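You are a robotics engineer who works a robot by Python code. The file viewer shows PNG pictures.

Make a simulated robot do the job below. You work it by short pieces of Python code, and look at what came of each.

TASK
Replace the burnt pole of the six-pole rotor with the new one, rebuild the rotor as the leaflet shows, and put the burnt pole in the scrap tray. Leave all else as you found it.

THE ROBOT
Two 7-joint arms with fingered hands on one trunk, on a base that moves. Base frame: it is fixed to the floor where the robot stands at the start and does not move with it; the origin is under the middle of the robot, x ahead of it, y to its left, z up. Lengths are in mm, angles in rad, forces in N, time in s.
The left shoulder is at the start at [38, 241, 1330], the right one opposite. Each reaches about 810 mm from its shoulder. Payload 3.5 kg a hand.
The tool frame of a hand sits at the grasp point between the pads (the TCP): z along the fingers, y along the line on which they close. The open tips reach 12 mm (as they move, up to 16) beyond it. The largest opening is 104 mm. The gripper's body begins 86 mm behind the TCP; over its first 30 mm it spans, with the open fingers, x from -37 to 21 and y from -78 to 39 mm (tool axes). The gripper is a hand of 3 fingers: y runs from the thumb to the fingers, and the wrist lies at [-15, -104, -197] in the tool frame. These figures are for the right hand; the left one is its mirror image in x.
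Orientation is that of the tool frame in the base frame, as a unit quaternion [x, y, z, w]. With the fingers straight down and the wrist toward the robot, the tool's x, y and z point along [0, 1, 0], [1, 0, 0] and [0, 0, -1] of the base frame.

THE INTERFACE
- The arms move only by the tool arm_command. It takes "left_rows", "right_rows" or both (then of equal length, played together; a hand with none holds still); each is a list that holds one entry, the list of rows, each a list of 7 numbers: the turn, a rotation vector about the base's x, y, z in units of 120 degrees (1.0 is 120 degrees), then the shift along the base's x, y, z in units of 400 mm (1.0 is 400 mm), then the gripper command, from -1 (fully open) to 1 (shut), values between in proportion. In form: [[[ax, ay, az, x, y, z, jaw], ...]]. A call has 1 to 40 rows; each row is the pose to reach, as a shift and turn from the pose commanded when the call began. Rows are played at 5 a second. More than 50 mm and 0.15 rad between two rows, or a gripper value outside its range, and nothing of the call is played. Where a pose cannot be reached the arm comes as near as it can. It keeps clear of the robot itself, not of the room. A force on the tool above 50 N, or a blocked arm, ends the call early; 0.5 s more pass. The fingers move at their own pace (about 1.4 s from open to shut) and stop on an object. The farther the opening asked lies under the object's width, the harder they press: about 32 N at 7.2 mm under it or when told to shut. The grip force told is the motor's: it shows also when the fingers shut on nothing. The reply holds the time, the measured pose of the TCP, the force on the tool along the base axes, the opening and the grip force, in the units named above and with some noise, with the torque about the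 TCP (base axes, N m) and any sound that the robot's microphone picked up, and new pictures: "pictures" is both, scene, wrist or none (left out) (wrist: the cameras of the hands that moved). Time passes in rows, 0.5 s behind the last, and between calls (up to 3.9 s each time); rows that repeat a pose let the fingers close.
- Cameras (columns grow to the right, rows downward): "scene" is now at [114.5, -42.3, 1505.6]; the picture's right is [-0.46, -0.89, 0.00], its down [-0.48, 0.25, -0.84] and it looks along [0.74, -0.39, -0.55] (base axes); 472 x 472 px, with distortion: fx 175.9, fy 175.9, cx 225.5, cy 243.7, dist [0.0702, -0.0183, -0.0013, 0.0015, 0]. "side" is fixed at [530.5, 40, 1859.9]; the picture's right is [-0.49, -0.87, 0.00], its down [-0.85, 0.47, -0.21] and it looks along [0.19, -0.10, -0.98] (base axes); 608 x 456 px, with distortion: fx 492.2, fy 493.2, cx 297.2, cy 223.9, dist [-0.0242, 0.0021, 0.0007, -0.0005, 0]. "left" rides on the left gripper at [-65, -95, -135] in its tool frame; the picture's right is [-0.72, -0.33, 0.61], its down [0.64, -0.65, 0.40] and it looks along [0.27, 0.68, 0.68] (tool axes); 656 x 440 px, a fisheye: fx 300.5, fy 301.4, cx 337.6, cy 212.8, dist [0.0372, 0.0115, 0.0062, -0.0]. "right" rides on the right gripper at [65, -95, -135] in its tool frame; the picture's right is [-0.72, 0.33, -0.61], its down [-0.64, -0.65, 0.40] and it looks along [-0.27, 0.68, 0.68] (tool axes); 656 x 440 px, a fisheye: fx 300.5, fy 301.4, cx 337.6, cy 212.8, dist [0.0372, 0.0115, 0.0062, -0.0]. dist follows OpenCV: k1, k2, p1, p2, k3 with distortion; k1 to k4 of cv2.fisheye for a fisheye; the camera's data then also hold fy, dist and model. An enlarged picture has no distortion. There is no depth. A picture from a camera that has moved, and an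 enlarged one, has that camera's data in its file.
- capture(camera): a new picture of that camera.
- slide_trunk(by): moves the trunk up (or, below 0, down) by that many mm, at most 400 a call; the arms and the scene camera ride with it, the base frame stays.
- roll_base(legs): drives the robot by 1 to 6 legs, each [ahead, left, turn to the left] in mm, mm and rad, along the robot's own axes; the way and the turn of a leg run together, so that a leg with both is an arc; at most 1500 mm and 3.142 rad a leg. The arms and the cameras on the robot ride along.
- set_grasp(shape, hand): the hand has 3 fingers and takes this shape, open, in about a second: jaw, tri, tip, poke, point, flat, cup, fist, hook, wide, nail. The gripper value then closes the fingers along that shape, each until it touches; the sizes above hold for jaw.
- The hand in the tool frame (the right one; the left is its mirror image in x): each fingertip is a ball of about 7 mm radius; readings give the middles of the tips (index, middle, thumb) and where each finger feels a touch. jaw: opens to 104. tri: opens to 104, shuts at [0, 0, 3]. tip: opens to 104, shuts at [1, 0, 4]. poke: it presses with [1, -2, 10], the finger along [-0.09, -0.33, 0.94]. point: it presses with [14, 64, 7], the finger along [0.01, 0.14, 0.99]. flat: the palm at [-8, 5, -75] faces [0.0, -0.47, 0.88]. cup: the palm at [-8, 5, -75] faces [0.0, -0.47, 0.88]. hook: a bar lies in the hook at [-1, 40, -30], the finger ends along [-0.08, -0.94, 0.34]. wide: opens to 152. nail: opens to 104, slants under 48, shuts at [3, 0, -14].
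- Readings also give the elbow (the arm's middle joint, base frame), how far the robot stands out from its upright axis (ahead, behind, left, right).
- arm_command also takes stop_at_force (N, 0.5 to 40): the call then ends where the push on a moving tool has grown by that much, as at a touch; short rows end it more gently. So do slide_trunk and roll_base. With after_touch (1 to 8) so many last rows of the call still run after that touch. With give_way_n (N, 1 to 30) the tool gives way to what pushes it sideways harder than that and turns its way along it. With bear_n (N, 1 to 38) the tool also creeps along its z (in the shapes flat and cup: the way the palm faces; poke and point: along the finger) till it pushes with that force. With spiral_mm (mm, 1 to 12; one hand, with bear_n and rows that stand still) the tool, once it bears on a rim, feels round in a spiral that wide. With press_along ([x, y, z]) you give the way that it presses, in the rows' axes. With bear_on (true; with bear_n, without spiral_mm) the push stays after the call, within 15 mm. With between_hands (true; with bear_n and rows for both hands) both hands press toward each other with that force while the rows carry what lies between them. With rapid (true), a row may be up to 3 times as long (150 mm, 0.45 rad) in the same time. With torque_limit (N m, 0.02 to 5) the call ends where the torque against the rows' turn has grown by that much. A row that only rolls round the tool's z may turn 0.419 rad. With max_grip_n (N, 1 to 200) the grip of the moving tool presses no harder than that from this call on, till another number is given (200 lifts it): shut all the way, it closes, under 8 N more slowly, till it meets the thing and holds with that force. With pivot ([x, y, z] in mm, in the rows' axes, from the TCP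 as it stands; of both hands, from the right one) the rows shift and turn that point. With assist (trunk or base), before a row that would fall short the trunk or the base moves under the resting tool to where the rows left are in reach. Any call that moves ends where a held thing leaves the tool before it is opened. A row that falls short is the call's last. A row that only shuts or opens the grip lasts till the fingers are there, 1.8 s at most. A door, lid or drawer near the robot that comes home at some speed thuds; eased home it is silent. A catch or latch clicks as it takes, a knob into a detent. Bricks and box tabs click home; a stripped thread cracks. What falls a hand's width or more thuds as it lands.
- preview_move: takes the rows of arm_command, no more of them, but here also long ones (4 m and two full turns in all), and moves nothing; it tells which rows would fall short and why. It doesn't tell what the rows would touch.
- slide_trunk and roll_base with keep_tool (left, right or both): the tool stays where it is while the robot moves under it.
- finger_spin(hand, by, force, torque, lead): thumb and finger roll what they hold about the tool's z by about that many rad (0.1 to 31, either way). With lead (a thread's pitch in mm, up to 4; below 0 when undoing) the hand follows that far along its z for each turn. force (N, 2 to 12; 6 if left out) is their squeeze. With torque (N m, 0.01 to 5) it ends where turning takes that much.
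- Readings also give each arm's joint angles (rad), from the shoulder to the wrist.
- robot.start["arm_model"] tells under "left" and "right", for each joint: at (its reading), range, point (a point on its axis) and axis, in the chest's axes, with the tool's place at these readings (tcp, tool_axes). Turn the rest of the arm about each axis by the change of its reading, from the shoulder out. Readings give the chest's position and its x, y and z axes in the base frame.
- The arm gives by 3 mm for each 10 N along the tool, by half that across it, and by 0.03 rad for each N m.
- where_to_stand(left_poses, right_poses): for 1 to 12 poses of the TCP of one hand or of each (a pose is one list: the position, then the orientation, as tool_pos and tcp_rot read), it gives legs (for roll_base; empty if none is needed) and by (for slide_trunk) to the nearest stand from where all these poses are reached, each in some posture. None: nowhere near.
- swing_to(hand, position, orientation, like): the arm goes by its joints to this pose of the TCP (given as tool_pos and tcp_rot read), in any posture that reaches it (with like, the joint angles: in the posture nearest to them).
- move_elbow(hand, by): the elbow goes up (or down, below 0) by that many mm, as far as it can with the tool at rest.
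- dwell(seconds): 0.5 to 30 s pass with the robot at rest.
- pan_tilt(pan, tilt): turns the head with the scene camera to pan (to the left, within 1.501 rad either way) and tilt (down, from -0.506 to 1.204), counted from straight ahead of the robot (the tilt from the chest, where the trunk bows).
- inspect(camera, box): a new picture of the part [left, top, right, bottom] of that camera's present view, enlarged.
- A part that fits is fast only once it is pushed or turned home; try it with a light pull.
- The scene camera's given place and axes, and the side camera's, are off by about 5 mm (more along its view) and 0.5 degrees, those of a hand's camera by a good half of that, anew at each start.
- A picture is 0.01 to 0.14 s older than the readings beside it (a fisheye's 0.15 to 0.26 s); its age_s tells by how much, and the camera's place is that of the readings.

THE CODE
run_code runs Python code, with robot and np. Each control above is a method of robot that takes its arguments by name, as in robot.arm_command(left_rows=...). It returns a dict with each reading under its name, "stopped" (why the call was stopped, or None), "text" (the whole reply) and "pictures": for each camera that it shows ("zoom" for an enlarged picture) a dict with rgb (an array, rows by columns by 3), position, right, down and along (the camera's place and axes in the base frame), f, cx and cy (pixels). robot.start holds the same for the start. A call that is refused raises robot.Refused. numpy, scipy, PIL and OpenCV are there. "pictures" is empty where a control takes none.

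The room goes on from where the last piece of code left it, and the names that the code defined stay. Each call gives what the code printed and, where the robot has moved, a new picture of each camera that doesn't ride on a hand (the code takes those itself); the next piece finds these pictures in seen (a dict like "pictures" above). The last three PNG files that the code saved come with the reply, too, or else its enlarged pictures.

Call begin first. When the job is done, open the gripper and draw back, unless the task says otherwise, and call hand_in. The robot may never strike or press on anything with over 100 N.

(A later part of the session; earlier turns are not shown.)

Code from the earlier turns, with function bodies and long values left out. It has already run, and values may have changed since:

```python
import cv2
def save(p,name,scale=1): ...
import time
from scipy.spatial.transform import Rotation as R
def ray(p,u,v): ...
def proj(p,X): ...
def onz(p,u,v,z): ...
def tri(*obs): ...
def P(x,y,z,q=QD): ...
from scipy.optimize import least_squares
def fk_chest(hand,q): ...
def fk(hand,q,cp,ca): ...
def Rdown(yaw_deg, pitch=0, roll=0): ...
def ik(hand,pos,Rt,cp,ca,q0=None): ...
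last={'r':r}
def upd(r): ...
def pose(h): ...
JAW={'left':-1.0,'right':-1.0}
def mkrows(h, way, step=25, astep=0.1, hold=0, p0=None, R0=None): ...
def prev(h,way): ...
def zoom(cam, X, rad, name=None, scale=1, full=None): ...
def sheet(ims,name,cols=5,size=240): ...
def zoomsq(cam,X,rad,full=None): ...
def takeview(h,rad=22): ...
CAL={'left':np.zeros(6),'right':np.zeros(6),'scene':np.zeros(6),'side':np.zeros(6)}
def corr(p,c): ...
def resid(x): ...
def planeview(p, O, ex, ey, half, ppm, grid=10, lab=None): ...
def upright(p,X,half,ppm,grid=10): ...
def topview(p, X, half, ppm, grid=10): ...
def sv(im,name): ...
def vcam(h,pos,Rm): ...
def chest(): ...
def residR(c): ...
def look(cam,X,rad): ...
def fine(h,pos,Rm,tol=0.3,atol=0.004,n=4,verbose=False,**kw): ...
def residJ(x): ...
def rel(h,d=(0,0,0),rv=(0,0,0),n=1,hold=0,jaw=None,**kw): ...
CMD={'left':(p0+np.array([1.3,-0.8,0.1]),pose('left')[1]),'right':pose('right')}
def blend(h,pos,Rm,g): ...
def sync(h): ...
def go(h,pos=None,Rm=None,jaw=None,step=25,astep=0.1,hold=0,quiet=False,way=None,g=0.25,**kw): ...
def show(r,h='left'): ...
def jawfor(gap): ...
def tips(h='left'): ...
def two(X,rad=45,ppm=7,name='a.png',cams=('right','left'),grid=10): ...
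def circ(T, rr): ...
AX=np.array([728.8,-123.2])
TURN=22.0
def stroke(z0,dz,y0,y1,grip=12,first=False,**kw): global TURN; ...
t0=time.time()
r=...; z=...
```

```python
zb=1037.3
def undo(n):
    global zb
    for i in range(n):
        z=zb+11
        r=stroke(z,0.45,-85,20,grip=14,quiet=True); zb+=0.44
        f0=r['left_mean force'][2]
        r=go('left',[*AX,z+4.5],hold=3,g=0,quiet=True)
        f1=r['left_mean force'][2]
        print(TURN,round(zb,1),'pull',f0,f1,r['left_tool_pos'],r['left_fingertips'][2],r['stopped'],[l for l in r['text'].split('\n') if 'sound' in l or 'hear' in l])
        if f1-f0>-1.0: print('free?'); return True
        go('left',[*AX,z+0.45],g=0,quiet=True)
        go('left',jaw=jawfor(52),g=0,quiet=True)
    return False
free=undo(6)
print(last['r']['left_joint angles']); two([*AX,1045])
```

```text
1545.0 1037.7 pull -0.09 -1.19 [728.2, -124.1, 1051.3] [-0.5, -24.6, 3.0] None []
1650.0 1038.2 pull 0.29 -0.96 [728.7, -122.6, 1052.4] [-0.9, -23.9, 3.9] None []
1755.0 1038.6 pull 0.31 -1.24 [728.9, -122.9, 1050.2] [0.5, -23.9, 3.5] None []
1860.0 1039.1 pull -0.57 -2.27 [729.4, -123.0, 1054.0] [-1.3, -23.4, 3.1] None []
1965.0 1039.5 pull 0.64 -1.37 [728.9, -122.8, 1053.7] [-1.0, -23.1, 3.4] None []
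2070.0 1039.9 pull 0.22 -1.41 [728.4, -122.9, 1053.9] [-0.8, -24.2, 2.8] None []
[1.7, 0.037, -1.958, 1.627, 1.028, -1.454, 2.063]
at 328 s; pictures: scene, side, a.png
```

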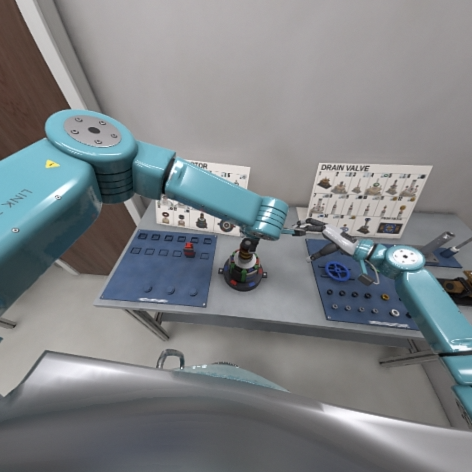

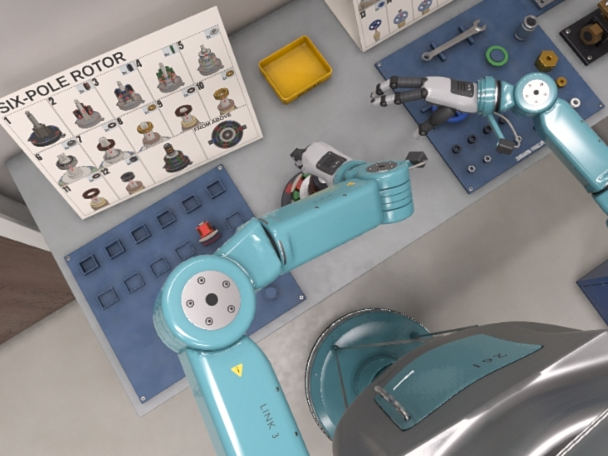

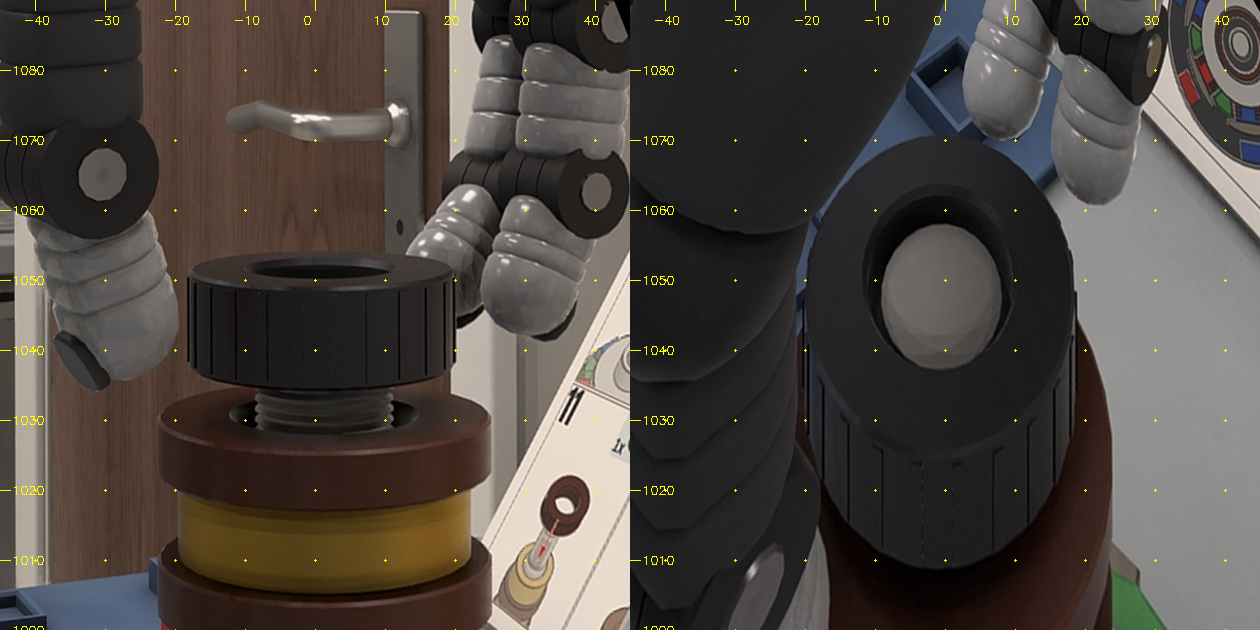

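```python
YAW=-27
go('left',[*AX,1048.3],Rdown(YAW),astep=0.14,hold=1)
r=go('left',jaw=1,hold=2,g=0,max_grip_n=12); print(circ(tips(),19.2),tips())
r=go('left',[*AX,1058],step=3,hold=2,g=0,stop_at_force=6)
r=go('left',[*AX,1075],step=5,hold=3,stop_at_force=6)
print(circ(tips(),19.2),r['left_fingertips'])
two([*AX,1050])
```

```text
t=330.1 left pos=[ 728.1 -122.9 1049.5] yaw=-27.2 z=[-0.001, 0.002] F=[0.4, -0.4, -0.3] M=[-0.02, 0.0, 0.0] gap=52.5 grip=0.1 stop=None
t=331.8 left pos=[ 728.4 -123.4 1049.7] yaw=-27.1 z=[-0.001, 0.002] F=[0.31, -0.04, 0.35] M=[-0.04, -0.01, -0.01] gap=31.0 grip=11.8 stop=None
   | left_touch: [[-7.4, 17.3, 4.5], [7.4, 17.4, 3.4], [-0.2, -20.1, 2.9]]
[ 729.02 -123.69   -2.91] [[ 743.67 -141.42 1045.65]
 [ 751.95 -125.44 1046.37]
 [ 707.25 -112.92 1046.94]]
t=333.2 left pos=[ 728.2 -122.4 1057.6] yaw=-27.1 z=[-0.001, 0.002] F=[0.09, -0.51, -0.61] M=[0.0, -0.02, 0.01] gap=30.9 grip=11.7 stop=None
   | left_touch: [[-6.2, 17.1, 3.8], [7.4, 16.5, 5.0], [0.3, -18.9, 3.6]]
t=334.8 left pos=[ 727.8 -123.7 1075.5] yaw=-27.1 z=[-0.001, 0.002] F=[-0.54, -0.16, -0.72] M=[0.02, -0.01, 0.03] gap=30.9 grip=11.8 stop=None
   | left_touch: [[-7.0, 18.3, 3.5], [7.7, 16.4, 4.3], [1.2, -19.3, 3.0]]
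[ 728.67 -123.09   -3.07] [[-8.7, 21.2, 4.2], [8.9, 21.9, 3.3], [-0.3, -23.6, 2.8]]
at 335 s; pictures: scene, side, a.png
```

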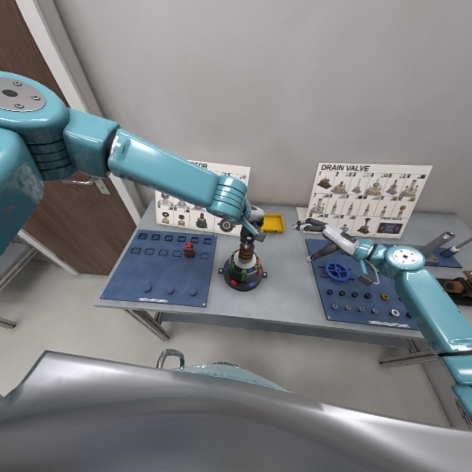

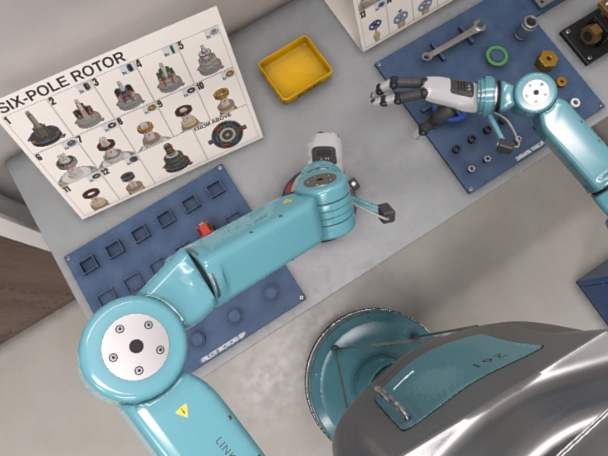

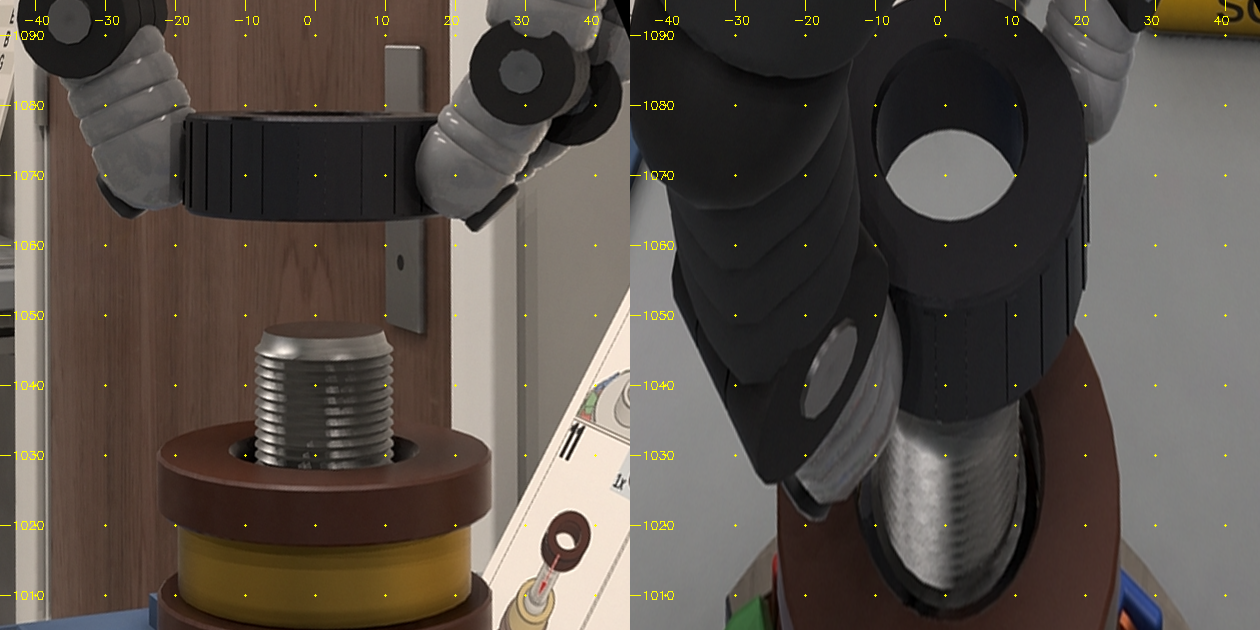

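```python
r=go('left',way=[([*AX,1090],None,None),([700,30,1080],None,None),([690,190,960],None,None)],step=20,hold=2)
print(r['left_joint angles'],r['left_elbow'])
fl=corr(robot.capture(camera='left')['pictures']['left'],CAL['left']); save(fl,'a.png',1.5)
z=look('left',[615,140,862],110)
sv(topview(z if z is not None else fl,[615,140,868],(130,50),4.5),'b.png')
z1=look('left',[612,140,865],28); sv(upright(z1,[612,140,865],28,12),'c.png'); print(z1['position'])
```

```text
t=339.4 left pos=[689.9 190.7 958.6] yaw=-27.1 z=[-0.001, 0.002] F=[0.15, 0.74, -0.69] M=[0.0, 0.0, 0.01] gap=30.9 grip=12.0 stop=None
   | left_touch: [[-6.4, 17.4, 3.9], [7.8, 17.3, 4.2], [1.8, -18.8, 2.8]]
[1.543, 1.183, -2.128, 1.906, 0.812, -0.428, 0.728] [427.6, 401.9, 1314.1]
[ 574.56  174.9  1100.28]
at 339 s; pictures: scene, side, a.png, b.png, c.png
```

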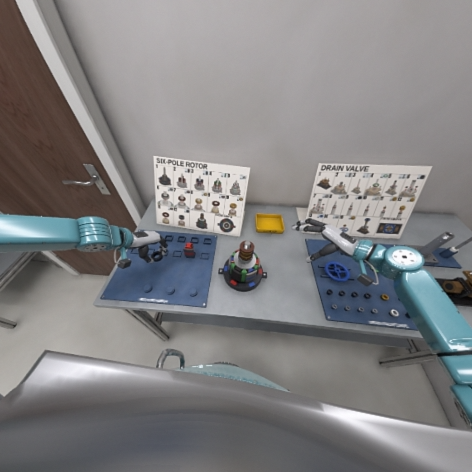

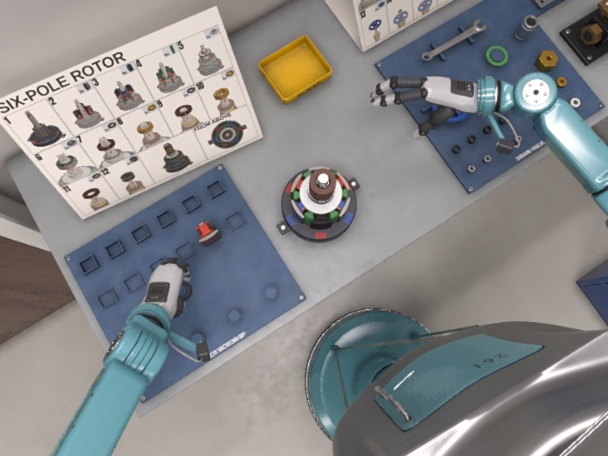

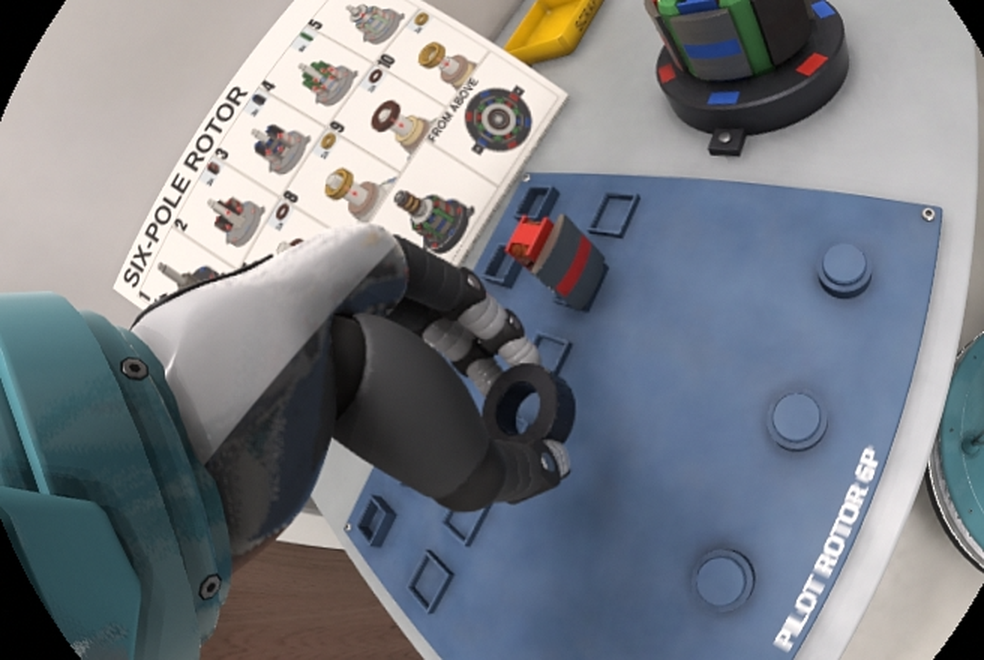

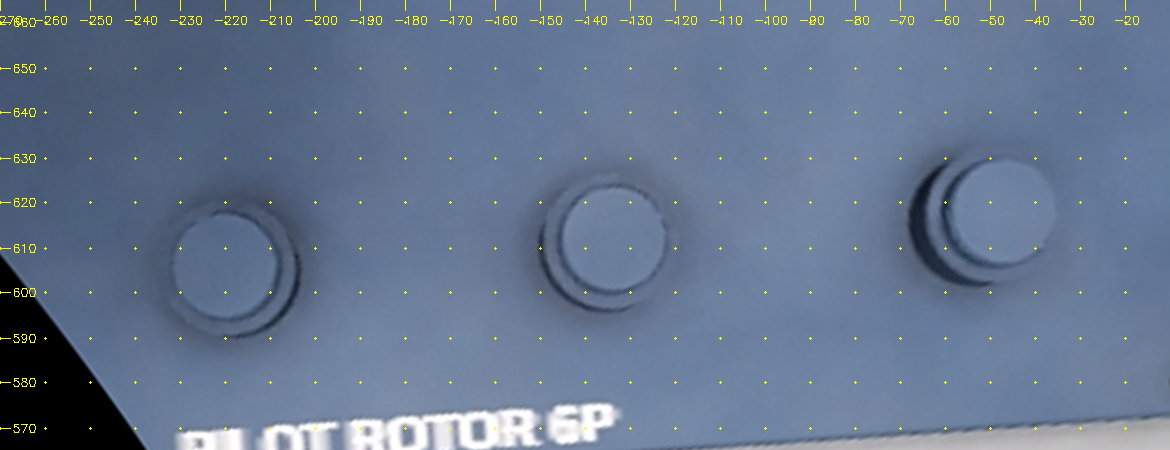

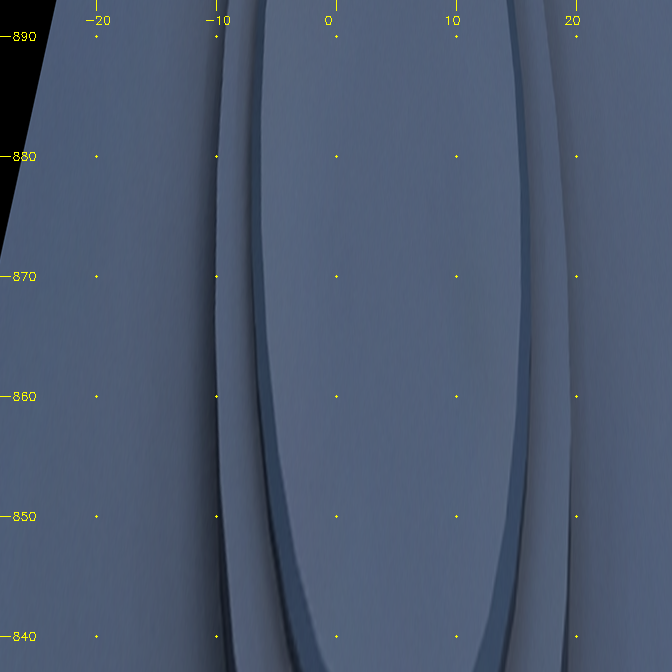

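```python
flA=fl
PL={'nut':np.array([680,290.])}
r=go('left',way=[([*PL['nut'],930],None,None),([*PL['nut'],882],None,None)],step=15,hold=2)
flB=corr(robot.capture(camera='left')['pictures']['left'],CAL['left'])
pegB=[look('left',X,25) for X in ([606,219,868],[611,134,868],[616,50,868])]
r=go('left',[*PL['nut'],860],step=1.5,stop_at_force=3,g=0)
print(r['left_joint angles'])
sheet([p['rgb'] for p in pegB if p is not None],'a.png',cols=3,size=400)
zz=look('left',[*PL['nut'],868],40); save(zz,'b.png')
```

```text
t=342.2 left pos=[679.1 287.9 882.8] yaw=-27.1 z=[-0.001, 0.002] F=[0.13, 0.27, -1.13] M=[0.03, -0.02, -0.01] gap=30.4 grip=11.9 stop=None
   | left_touch: [[-6.9, 17.7, 4.1], [6.3, 17.3, 3.9], [0.5, -18.5, 2.7]]
t=344.9 left pos=[678.9 291.  870.2] yaw=-27.1 z=[-0.001, 0.002] F=[-0.3, -0.1, 0.7] M=[0.02, 0.0, 0.04] gap=29.7 grip=12.0 stop=stopped in row 11 (left hand): the force on the tool changed by as much as was asked; the commanded pose now lies on the row's line, as far along as the tool got
   | left_touch: [[-7.2, 18.4, 6.2], [6.2, 17.1, 4.3], [0.1, -18.6, 3.0]]
   | stopped in row 11 (left hand): the force on the tool changed by as much as was asked; the commanded pose now lies on the row's line, as far along as the tool got
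[1.208, 1.197, -1.997, 1.511, 1.721, -0.122, -0.349]
at 345 s; pictures: scene, side, a.png, b.png
```

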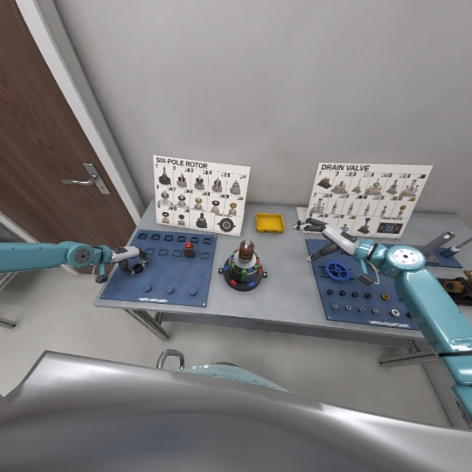

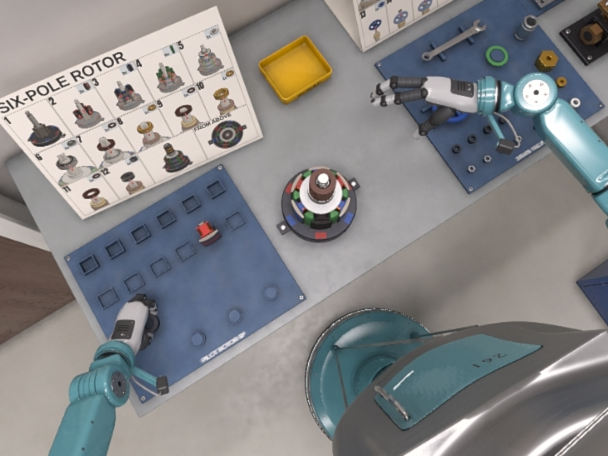

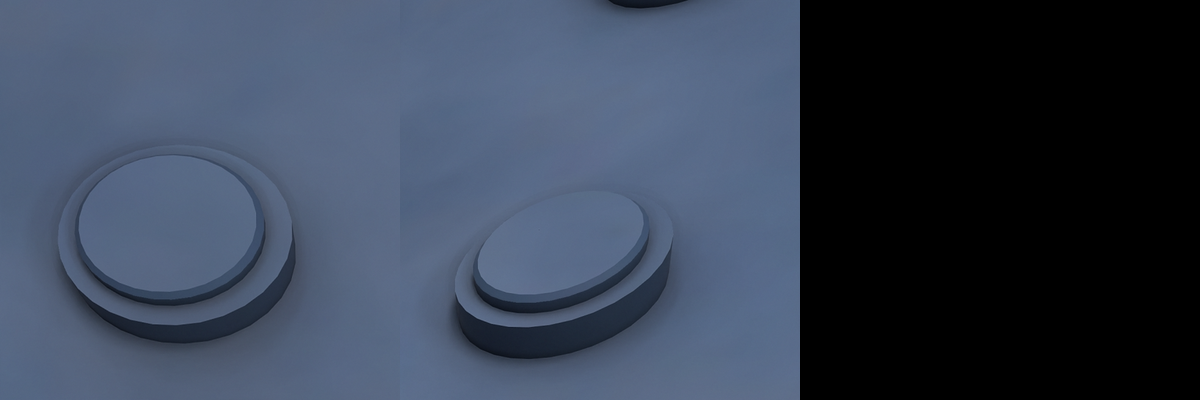

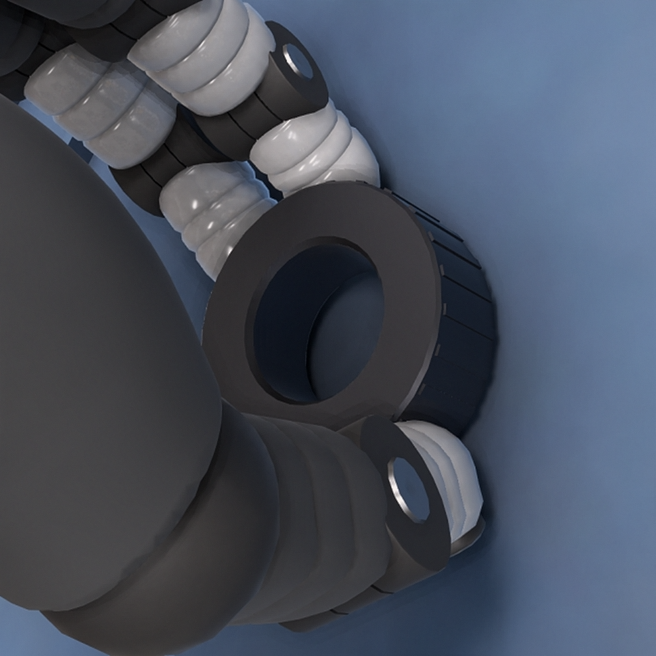

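```python
PL['nut']=circ(tips(),19.2)[:2]; print(PL['nut'])
r=go('left',jaw=jawfor(54),hold=1,g=0)
r=go('left',[680,290,930],step=10)
r=go('left',[680,200,930],step=20,hold=2)
pegC=[look('left',X,25) for X in ([606,219,868],[611,134,868],[616,50,868])]
r=go('left',[690,90,970],step=20,hold=2)
pegD=[look('left',X,25) for X in ([606,219,868],[611,134,868],[616,50,868])]
sheet([p['rgb'] if p is not None else np.zeros((9,9,3)) for p in pegC+pegD],'a.png',cols=3,size=400)
print(r['left_joint angles'])
```

```text
[678.19 291.61]
t=346.4 left pos=[679.  291.1 870. ] yaw=-27.1 z=[-0.001, 0.002] F=[-0.07, 0.27, 0.3] M=[0.02, -0.01, 0.03] gap=54.3 grip=0.1 stop=None
t=348.1 left pos=[681.5 290.  928.7] yaw=-27.1 z=[-0.001, 0.002] F=[0.1, -0.5, 0.0] M=[0.01, 0.0, 0.04] gap=54.5 grip=0.1 stop=None
t=349.5 left pos=[680.2 199.8 931.4] yaw=-27.1 z=[-0.001, 0.002] F=[-0.41, -0.18, -0.14] M=[0.05, 0.01, 0.02] gap=54.2 grip=0.3 stop=None
t=351.3 left pos=[690.3  89.9 971.4] yaw=-27.1 z=[-0.001, 0.002] F=[0.3, -0.3, 0.13] M=[0.0, 0.04, 0.02] gap=54.2 grip=0.0 stop=None
[1.248, 1.012, -1.719, 2.028, 0.653, -0.778, 0.906]
at 351 s; pictures: scene, side, a.png
```

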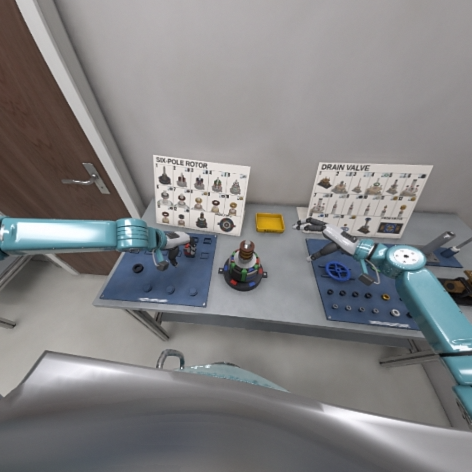

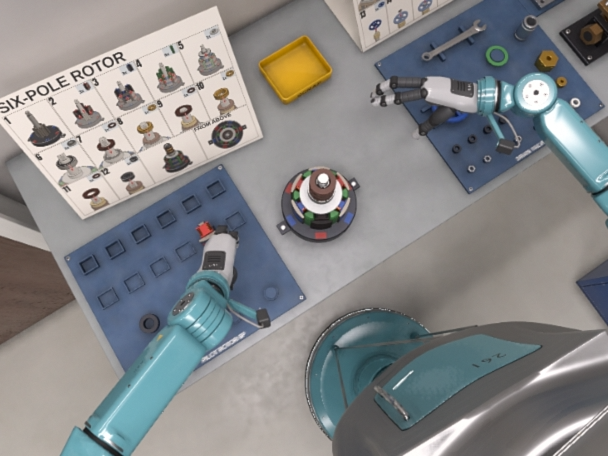

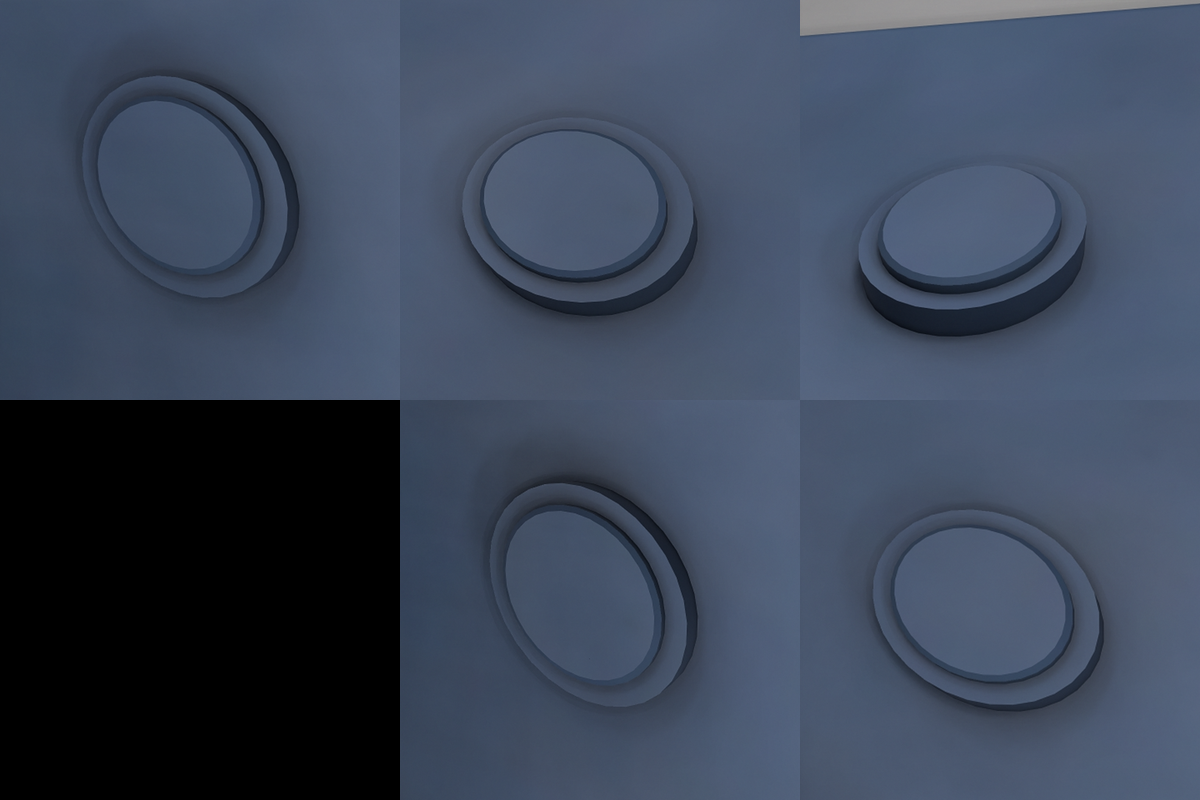

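```python
k_=656/400
PEG=[tri((pegB[0],167*k_,223*k_),(pegC[0],175*k_,185*k_)),
tri((pegB[1],160*k_,243*k_),(pegC[1],171*k_,200*k_),(pegD[1],180*k_,195*k_)),
tri((pegC[2],169*k_,221*k_),(pegD[2],180*k_,201*k_))]
print(PEG)
from scipy.ndimage import map_coordinates, gaussian_filter1d
def fitcirc(p,C,r,w=2.0,arc=None,fixr=False,sign=0,draw=None,iters=3):
    # fit a level circle (height C[2]) to the strongest edges near radius r; arc: (from,to) deg in base azimuth
    C=np.array(C,float); g=np.asarray(p['rgb']).astype(float)
    th=np.radians(np.linspace(*(arc or (0,357)),120)); U=np.stack([np.cos(th),np.sin(th),0*th],1)
    for it in range(iters):
        ss=np.arange(-w,w+1e-6,0.05)
        X=C+U[:,None,:]*(r+ss)[None,:,None]
        uv=proj(p,X.reshape(-1,3))
        I=np.stack([map_coordinates(g[...,c],[uv[:,1],uv[:,0]],order=1,mode='nearest') for c in range(3)],-1).reshape(len(th),len(ss),3)
        D=gaussian_filter1d(I,3,axis=1,order=1)
        E=np.linalg.norm(D,axis=2) if sign==0 else sign*D.sum(2)
        j=E[:,3:-3].argmax(1)+3; pts=(C+U*(r+ss[j])[:,None])[:,:2]
        f=lambda c:np.linalg.norm(pts-c[:2],axis=1)-(r if fixr else c[2])
        s_=least_squares(f,[C[0],C[1],r],loss='cauchy',f_scale=0.12)
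        C[:2]=s_.x[:2]; r=r if fixr else s_.x[2]; w=max(0.7,w*0.55)
    inl=np.abs(s_.fun)<0.25
    if draw is not None:
        for q,ok in zip(proj(p,np.c_[pts,np.full(len(pts),C[2])]),inl): cv2.circle(draw,(int(round(q[0])),int(round(q[1]))),2,(0,255,0) if ok else (255,0,0),-1)
    return C,round(float(r),2),round(float(inl.mean()),2)
for P_,ps in zip(PEG,zip(pegB,pegC,pegD)):
    for p in ps:
        if p is not None: print(fitcirc(p,P_[0],11.2,w=1.0))
r=go('left',way=[([700,30,1090],None,jawfor(66)),([*AX,1090],None,None),([*AX,1060],None,None)],step=25,hold=1)
r=go('left',[*AX,1031.5],step=8,stop_at_force=4,hold=2); print(tips())
two([*AX,1030])
```

```text
[(array([605.56, 219.49, 868.91]), [0.33, 0.33]), (array([609.88, 134.91, 871.63]), [1.09, 1.02, 1.43]), (array([614.49,  50.79, 874.45]), [0.88, 0.88])]
(array([606.53, 219.49, 868.91]), 11.38, 1.0)
(array([605.81, 219.35, 868.91]), 11.31, 1.0)
(array([611.36, 135.45, 871.63]), 11.2, 1.0)
(array([610.3 , 134.81, 871.63]), 12.04, 0.79)
(array([609.  , 135.24, 871.63]), 11.17, 1.0)
(array([615.89,  50.84, 874.45]), 11.04, 1.0)
(array([614.09,  50.65, 874.45]), 11.05, 1.0)
t=355.0 left pos=[ 727.4 -123.1 1059.6] yaw=-27.1 z=[-0.001, 0.002] F=[-0.4, -0.3, -0.2] M=[0.01, -0.01, 0.01] gap=54.2 grip=0.0 stop=None
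t=356.6 left pos=[ 728.6 -123.7 1030.9] yaw=-27.1 z=[-0.001, 0.002] F=[0.47, -0.68, 0.01] M=[-0.01, 0.02, 0.02] gap=54.2 grip=0.0 stop=None
[[ 754.86 -147.67 1027.43]
 [ 763.01 -131.06 1026.05]
 [ 698.24 -107.06 1027.76]]
at 357 s; pictures: scene, side, a.png
```

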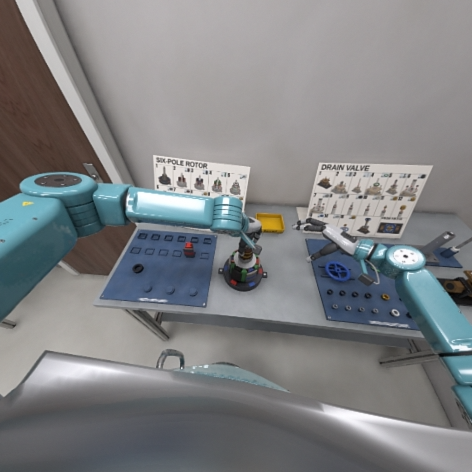

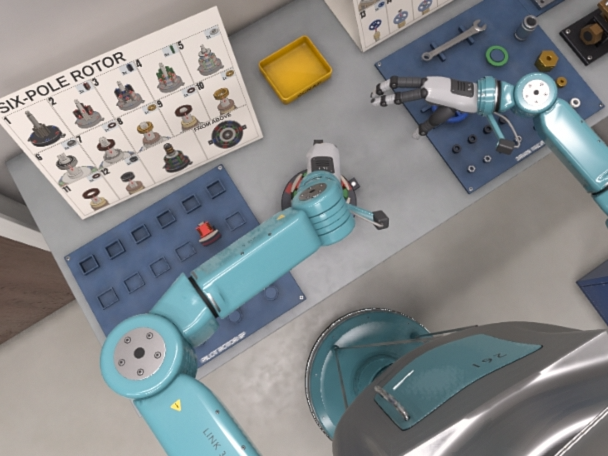

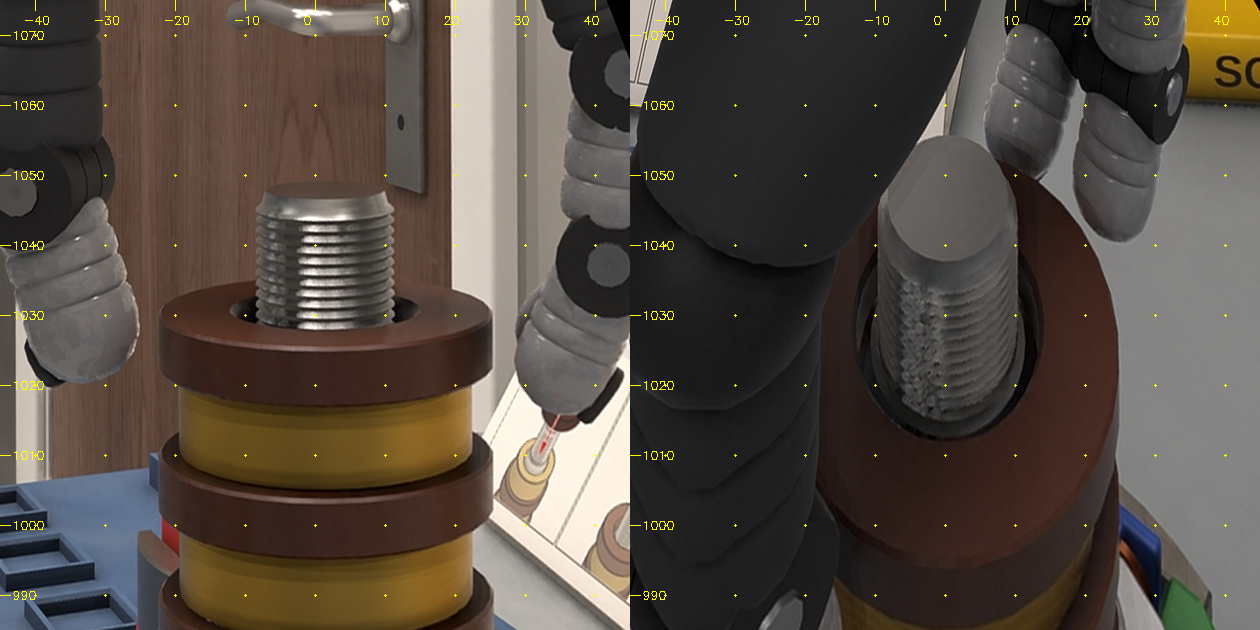

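```python
def mkrows(h,way,step=25,astep=0.1,hold=0,p0=None,R0=None):
    if p0 is None: p0,R0=CMD[h]
    rows=[]; pp,Rp=p0,R0; jp=JAW[h]
    for pos,Rm,jaw in way:
        pos=pp if pos is None else np.array(pos,float); Rm=Rp if Rm is None else Rm
        jaw=jp if jaw is None else jaw
        rv=R.from_matrix(Rm@Rp.T).as_rotvec()
        n=max(1,int(np.ceil(np.linalg.norm(pos-pp)/step)),int(np.ceil(np.linalg.norm(rv)/astep)))
        for i in range(1,n+1):
            s=i/n; Ri=R.from_rotvec(rv*s).as_matrix()@Rp; pi=pp+(pos-pp)*s
            rows.append(list(R.from_matrix(Ri@R0.T).as_rotvec()/np.radians(120))+list((pi-p0)/400)+[float(jaw)])
        pp,Rp,jp=pos,Rm,jaw
    rows+= [rows[-1]]*hold
    return [[float(x) for x in row] for row in rows]
r=go('left',jaw=1,hold=2,g=0,max_grip_n=10); print(circ(tips(),24),tips())
r=go('left',[*AX,1045],step=3,hold=2,g=0,stop_at_force=6)
r=go('left',[*AX,1066],step=5,hold=3,stop_at_force=6)
print(circ(tips(),24),r['left_fingertips'])
two([*AX,1045])
```

```text
t=358.0 left pos=[ 728.7 -123.7 1031.1] yaw=-27.1 z=[-0.001, 0.002] F=[0.3, -0.17, 0.14] M=[0.02, -0.01, 0.01] gap=39.1 grip=9.9 stop=None
   | left_touch: [[-7.8, 20.8, 4.0], [7.1, 23.0, 3.4], [0.3, -23.5, 2.9]]
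[ 729.17 -122.61   -2.4 ] [[ 747.97 -143.76 1026.75]
 [ 756.97 -127.92 1026.26]
 [ 701.88 -111.11 1028.15]]
t=359.6 left pos=[ 729.9 -124.6 1045.3] yaw=-27.1 z=[-0.001, 0.002] F=[0.22, 0.06, 0.05] M=[0.01, 0.0, -0.02] gap=38.9 grip=9.9 stop=None
   | left_touch: [[-8.7, 20.8, 4.3], [7.0, 21.7, 3.9], [0.1, -24.5, 2.7]]
t=361.4 left pos=[ 729.9 -124.8 1065.9] yaw=-27.1 z=[-0.001, 0.002] F=[-0.07, 0.16, -0.14] M=[-0.01, -0.02, 0.0] gap=38.9 grip=9.5 stop=None
   | left_touch: [[-7.7, 20.9, 4.2], [7.3, 22.1, 4.5], [0.3, -26.1, 2.1]]
[ 730.37 -123.71   -2.4 ] [[-9.1, 26.3, 4.3], [9.1, 27.1, 4.8], [-1.0, -29.6, 3.0]]
at 361 s; pictures: scene, side, a.png
```

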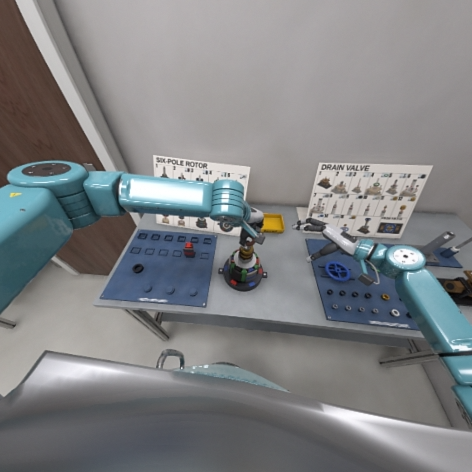

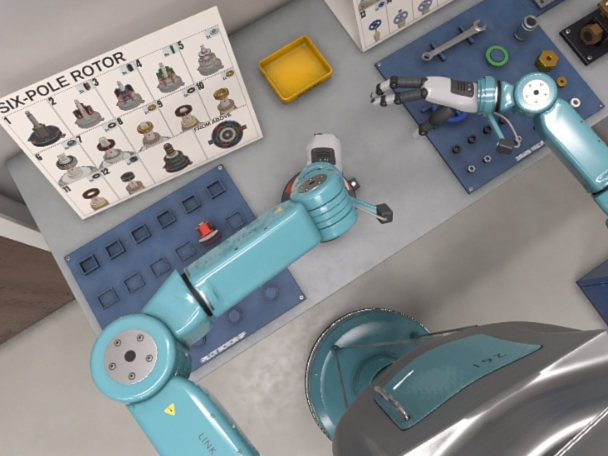

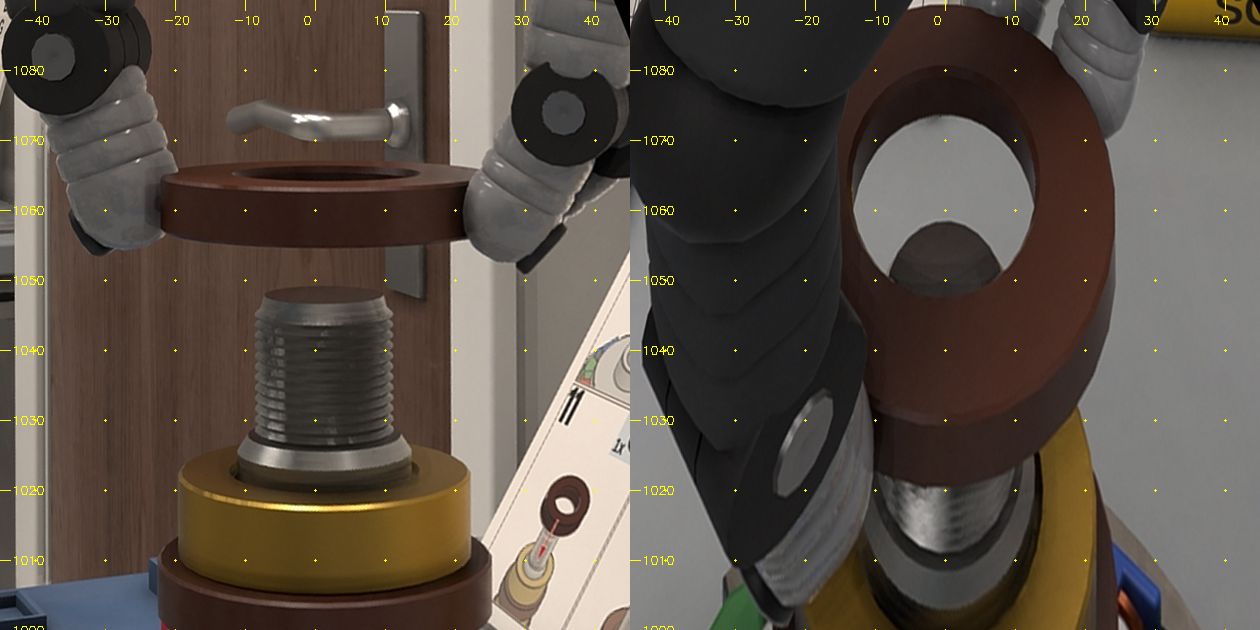

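```python
def held(r_out,dz,arc=None,name=None,w=2.5):
    # centre of the held ring's top outer edge; dz: its height above the TCP
    p,Rm=pose('left'); C=p+[0,0,dz]; z=look('left',C,r_out+12)
    im=np.ascontiguousarray(z['rgb']).astype(np.uint8).copy()
    C2,rr,q=fitcirc(z,C,r_out,w=w,arc=arc,draw=im)
    if name: sv(im,name)
    return C2-p,rr,q
PEGXY=[np.array([606.0,219.4]),np.array([610.4,135.1]),np.array([615.3,50.7])]
r=go('left',way=[([*AX,1080],None,None),([680,30,1070],None,None),([*PEGXY[0],960],None,None),([*PEGXY[0],915],None,None)],step=20,hold=2)
print(r['left_joint angles'])
print(held(23.6,-0.4,name='a.png'))
print(held(13.4,-0.4,w=1.5))
z=look('left',[*PEGXY[0],870],30); im=np.ascontiguousarray(z['rgb']).copy(); print(fitcirc(z,[*PEGXY[0],870],11.2,w=2,draw=im)); sv(im,'b.png')
```

```text
t=366.9 left pos=[604.2 218.1 913.7] yaw=-27.1 z=[-0.001, 0.002] F=[0.83, 0.0, -0.71] M=[0.02, -0.05, 0.0] gap=38.9 grip=9.9 stop=None
   | left_touch: [[-7.6, 20.8, 5.0], [6.7, 22.5, 4.2], [0.0, -25.0, 3.4]]
[1.056, 1.396, -1.813, 2.035, 0.454, -0.382, 0.846]
(array([-0.55,  2.21, -0.4 ]), 23.87, 0.7)
(array([-0.23,  2.32, -0.4 ]), 13.65, 0.8)
(array([605.45, 219.77, 870.  ]), 11.81, 0.43)
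at 367 s; pictures: scene, side, a.png, b.png
```

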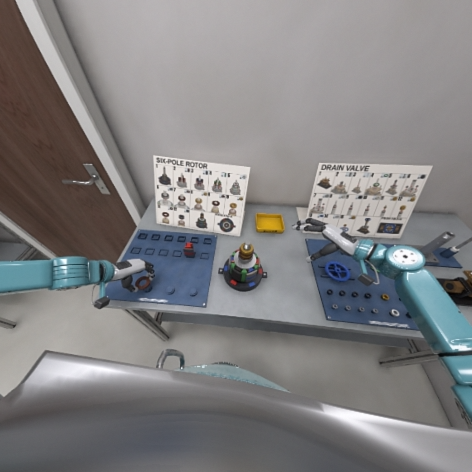

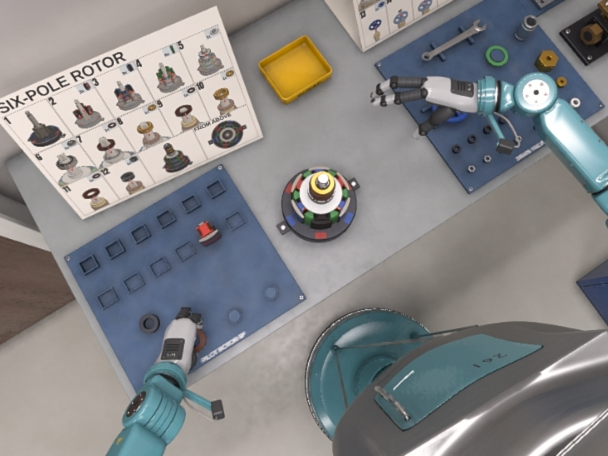

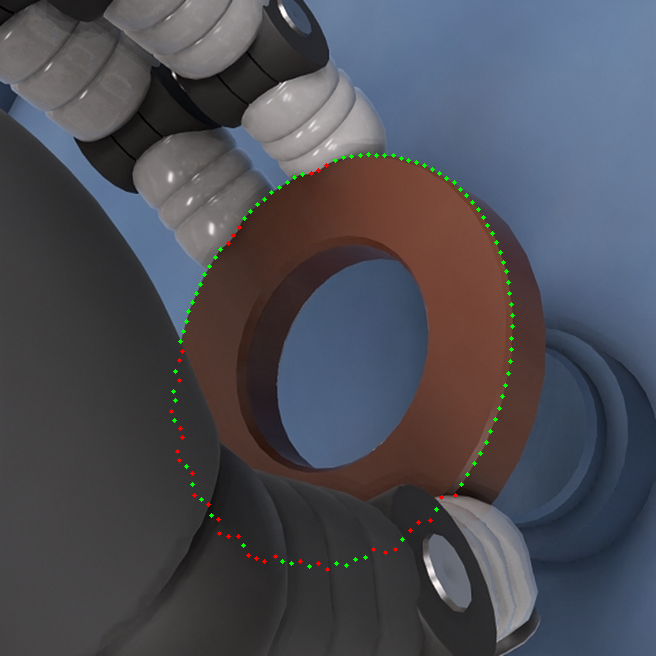

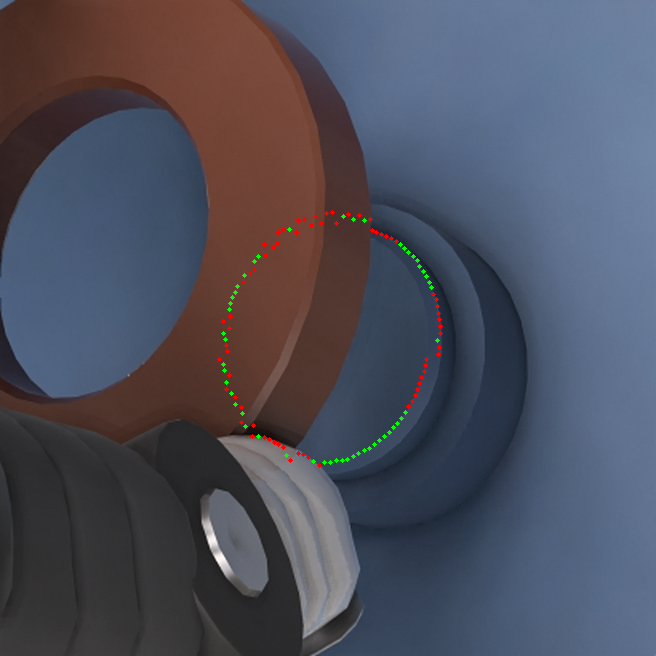

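```python
tgt=PEGXY[0]-[-0.4,2.25]
r=go('left',[*tgt,885],step=10,hold=2)
r=go('left',[*tgt,868],step=1.2,stop_at_force=3,g=0)
z=look('left',[*PEGXY[0],872],36); save(z,'a.png')
z=look('scene',[*PEGXY[0],872],45); save(z,'b.png',1.5)
```

```text
t=368.1 left pos=[606.4 217.  885. ] yaw=-27.1 z=[-0.001, 0.002] F=[-0.47, 0.03, 0.2] M=[0.02, 0.01, 0.01] gap=38.9 grip=9.8 stop=None
   | left_touch: [[-8.6, 21.0, 4.6], [7.1, 22.2, 3.7], [-0.1, -24.6, 2.8]]
t=370.5 left pos=[607.  216.7 877.1] yaw=-27.1 z=[-0.001, 0.002] F=[-0.5, 0.5, 1.1] M=[0.01, 0.0, -0.01] gap=38.9 grip=10.3 stop=stopped in row 10 (left hand): the force on the tool changed by as much as was asked; the commanded pose now lies on the row's line, as far along as the tool got
   | left_touch: [[-7.9, 21.1, 3.6], [6.9, 21.7, 4.1], [-0.5, -25.0, 3.2]]
   | stopped in row 10 (left hand): the force on the tool changed by as much as was asked; the commanded pose now lies on the row's line, as far along as the tool got
at 371 s; pictures: scene, side, a.png, b.png
```

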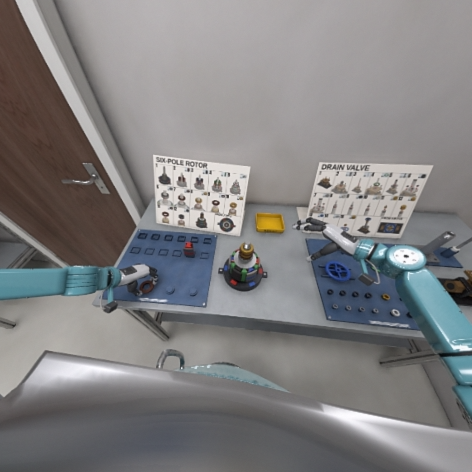

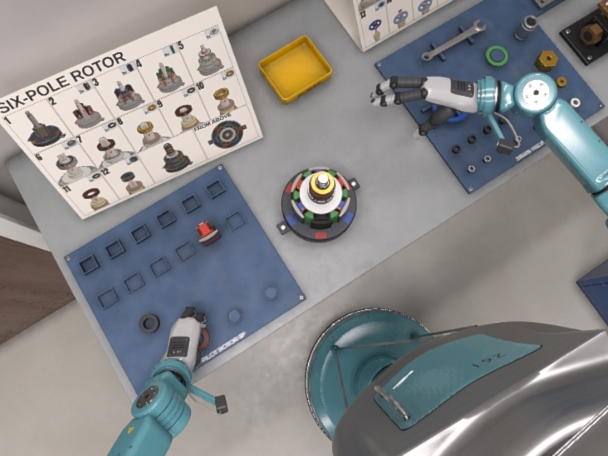

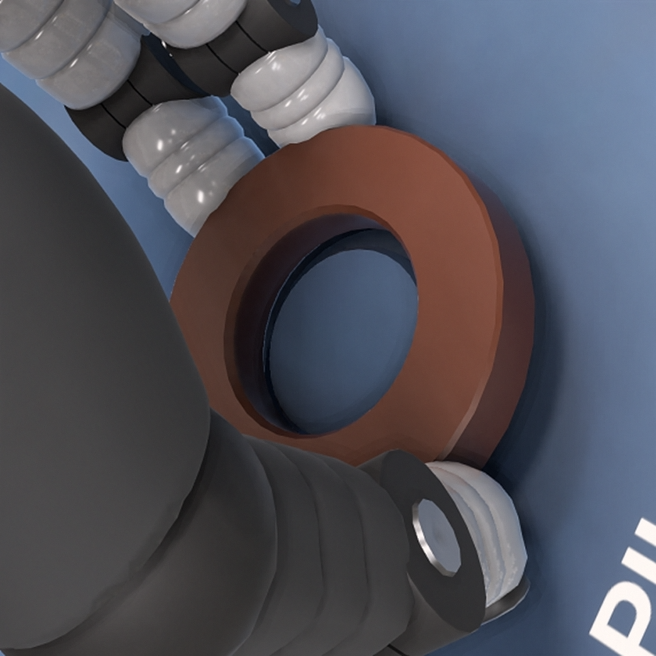

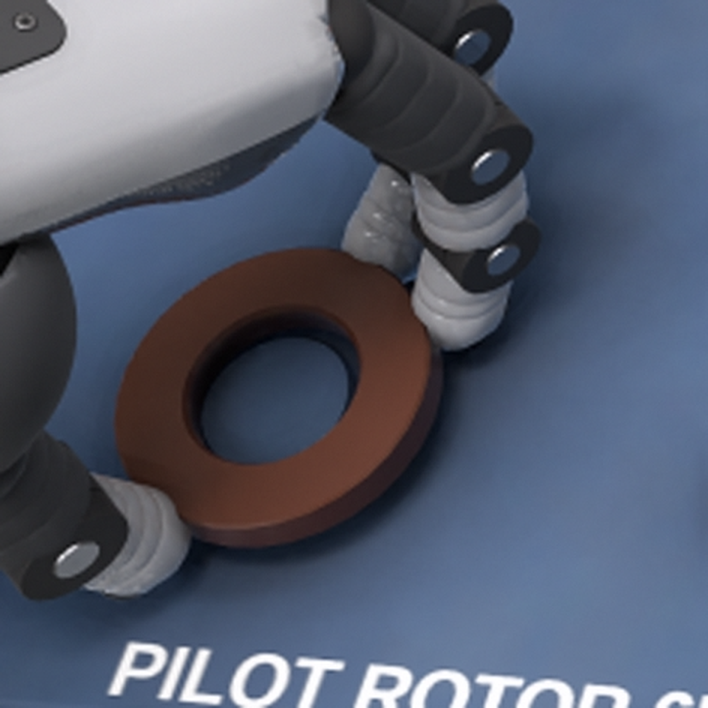

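```python
r=go('left',hold=7,bear_n=4)
r=go('left',jaw=jawfor(62),hold=1,g=0)
r=go('left',[*tgt,925],step=10,hold=1)
z=look('left',[*PEGXY[0],872],36); im=np.ascontiguousarray(z['rgb']).copy(); print(fitcirc(z,[*PEGXY[0],876],23.8,w=2.5,draw=im)); sv(im,'a.png')
z=look('right',[*PEGXY[0],872],45); save(z,'b.png')
```

```text
t=372.3 left pos=[606.9 217.5 874.9] yaw=-27.1 z=[0.002, 0.001] F=[-0.63, 2.18, 2.62] M=[0.0, 0.04, -0.02] gap=38.9 grip=9.6 stop=None
   | left_touch: [[-7.1, 21.2, 4.9], [7.0, 21.7, 4.0], [-0.6, -25.2, 3.5]]
t=374.6 left pos=[606.9 217.6 875.2] yaw=-27.1 z=[-0.001, 0.002] F=[-0.18, 0.18, 0.37] M=[-0.03, 0.0, -0.01] gap=64.7 grip=0.0 stop=None
t=376.2 left pos=[605.8 215.2 924.1] yaw=-27.1 z=[-0.001, 0.002] F=[-0.4, -0.1, 0.0] M=[-0.03, -0.02, -0.03] gap=64.5 grip=0.1 stop=None
(array([604.63, 218.43, 876.  ]), 23.96, 0.9)
at 376 s; pictures: scene, side, a.png, b.png
```

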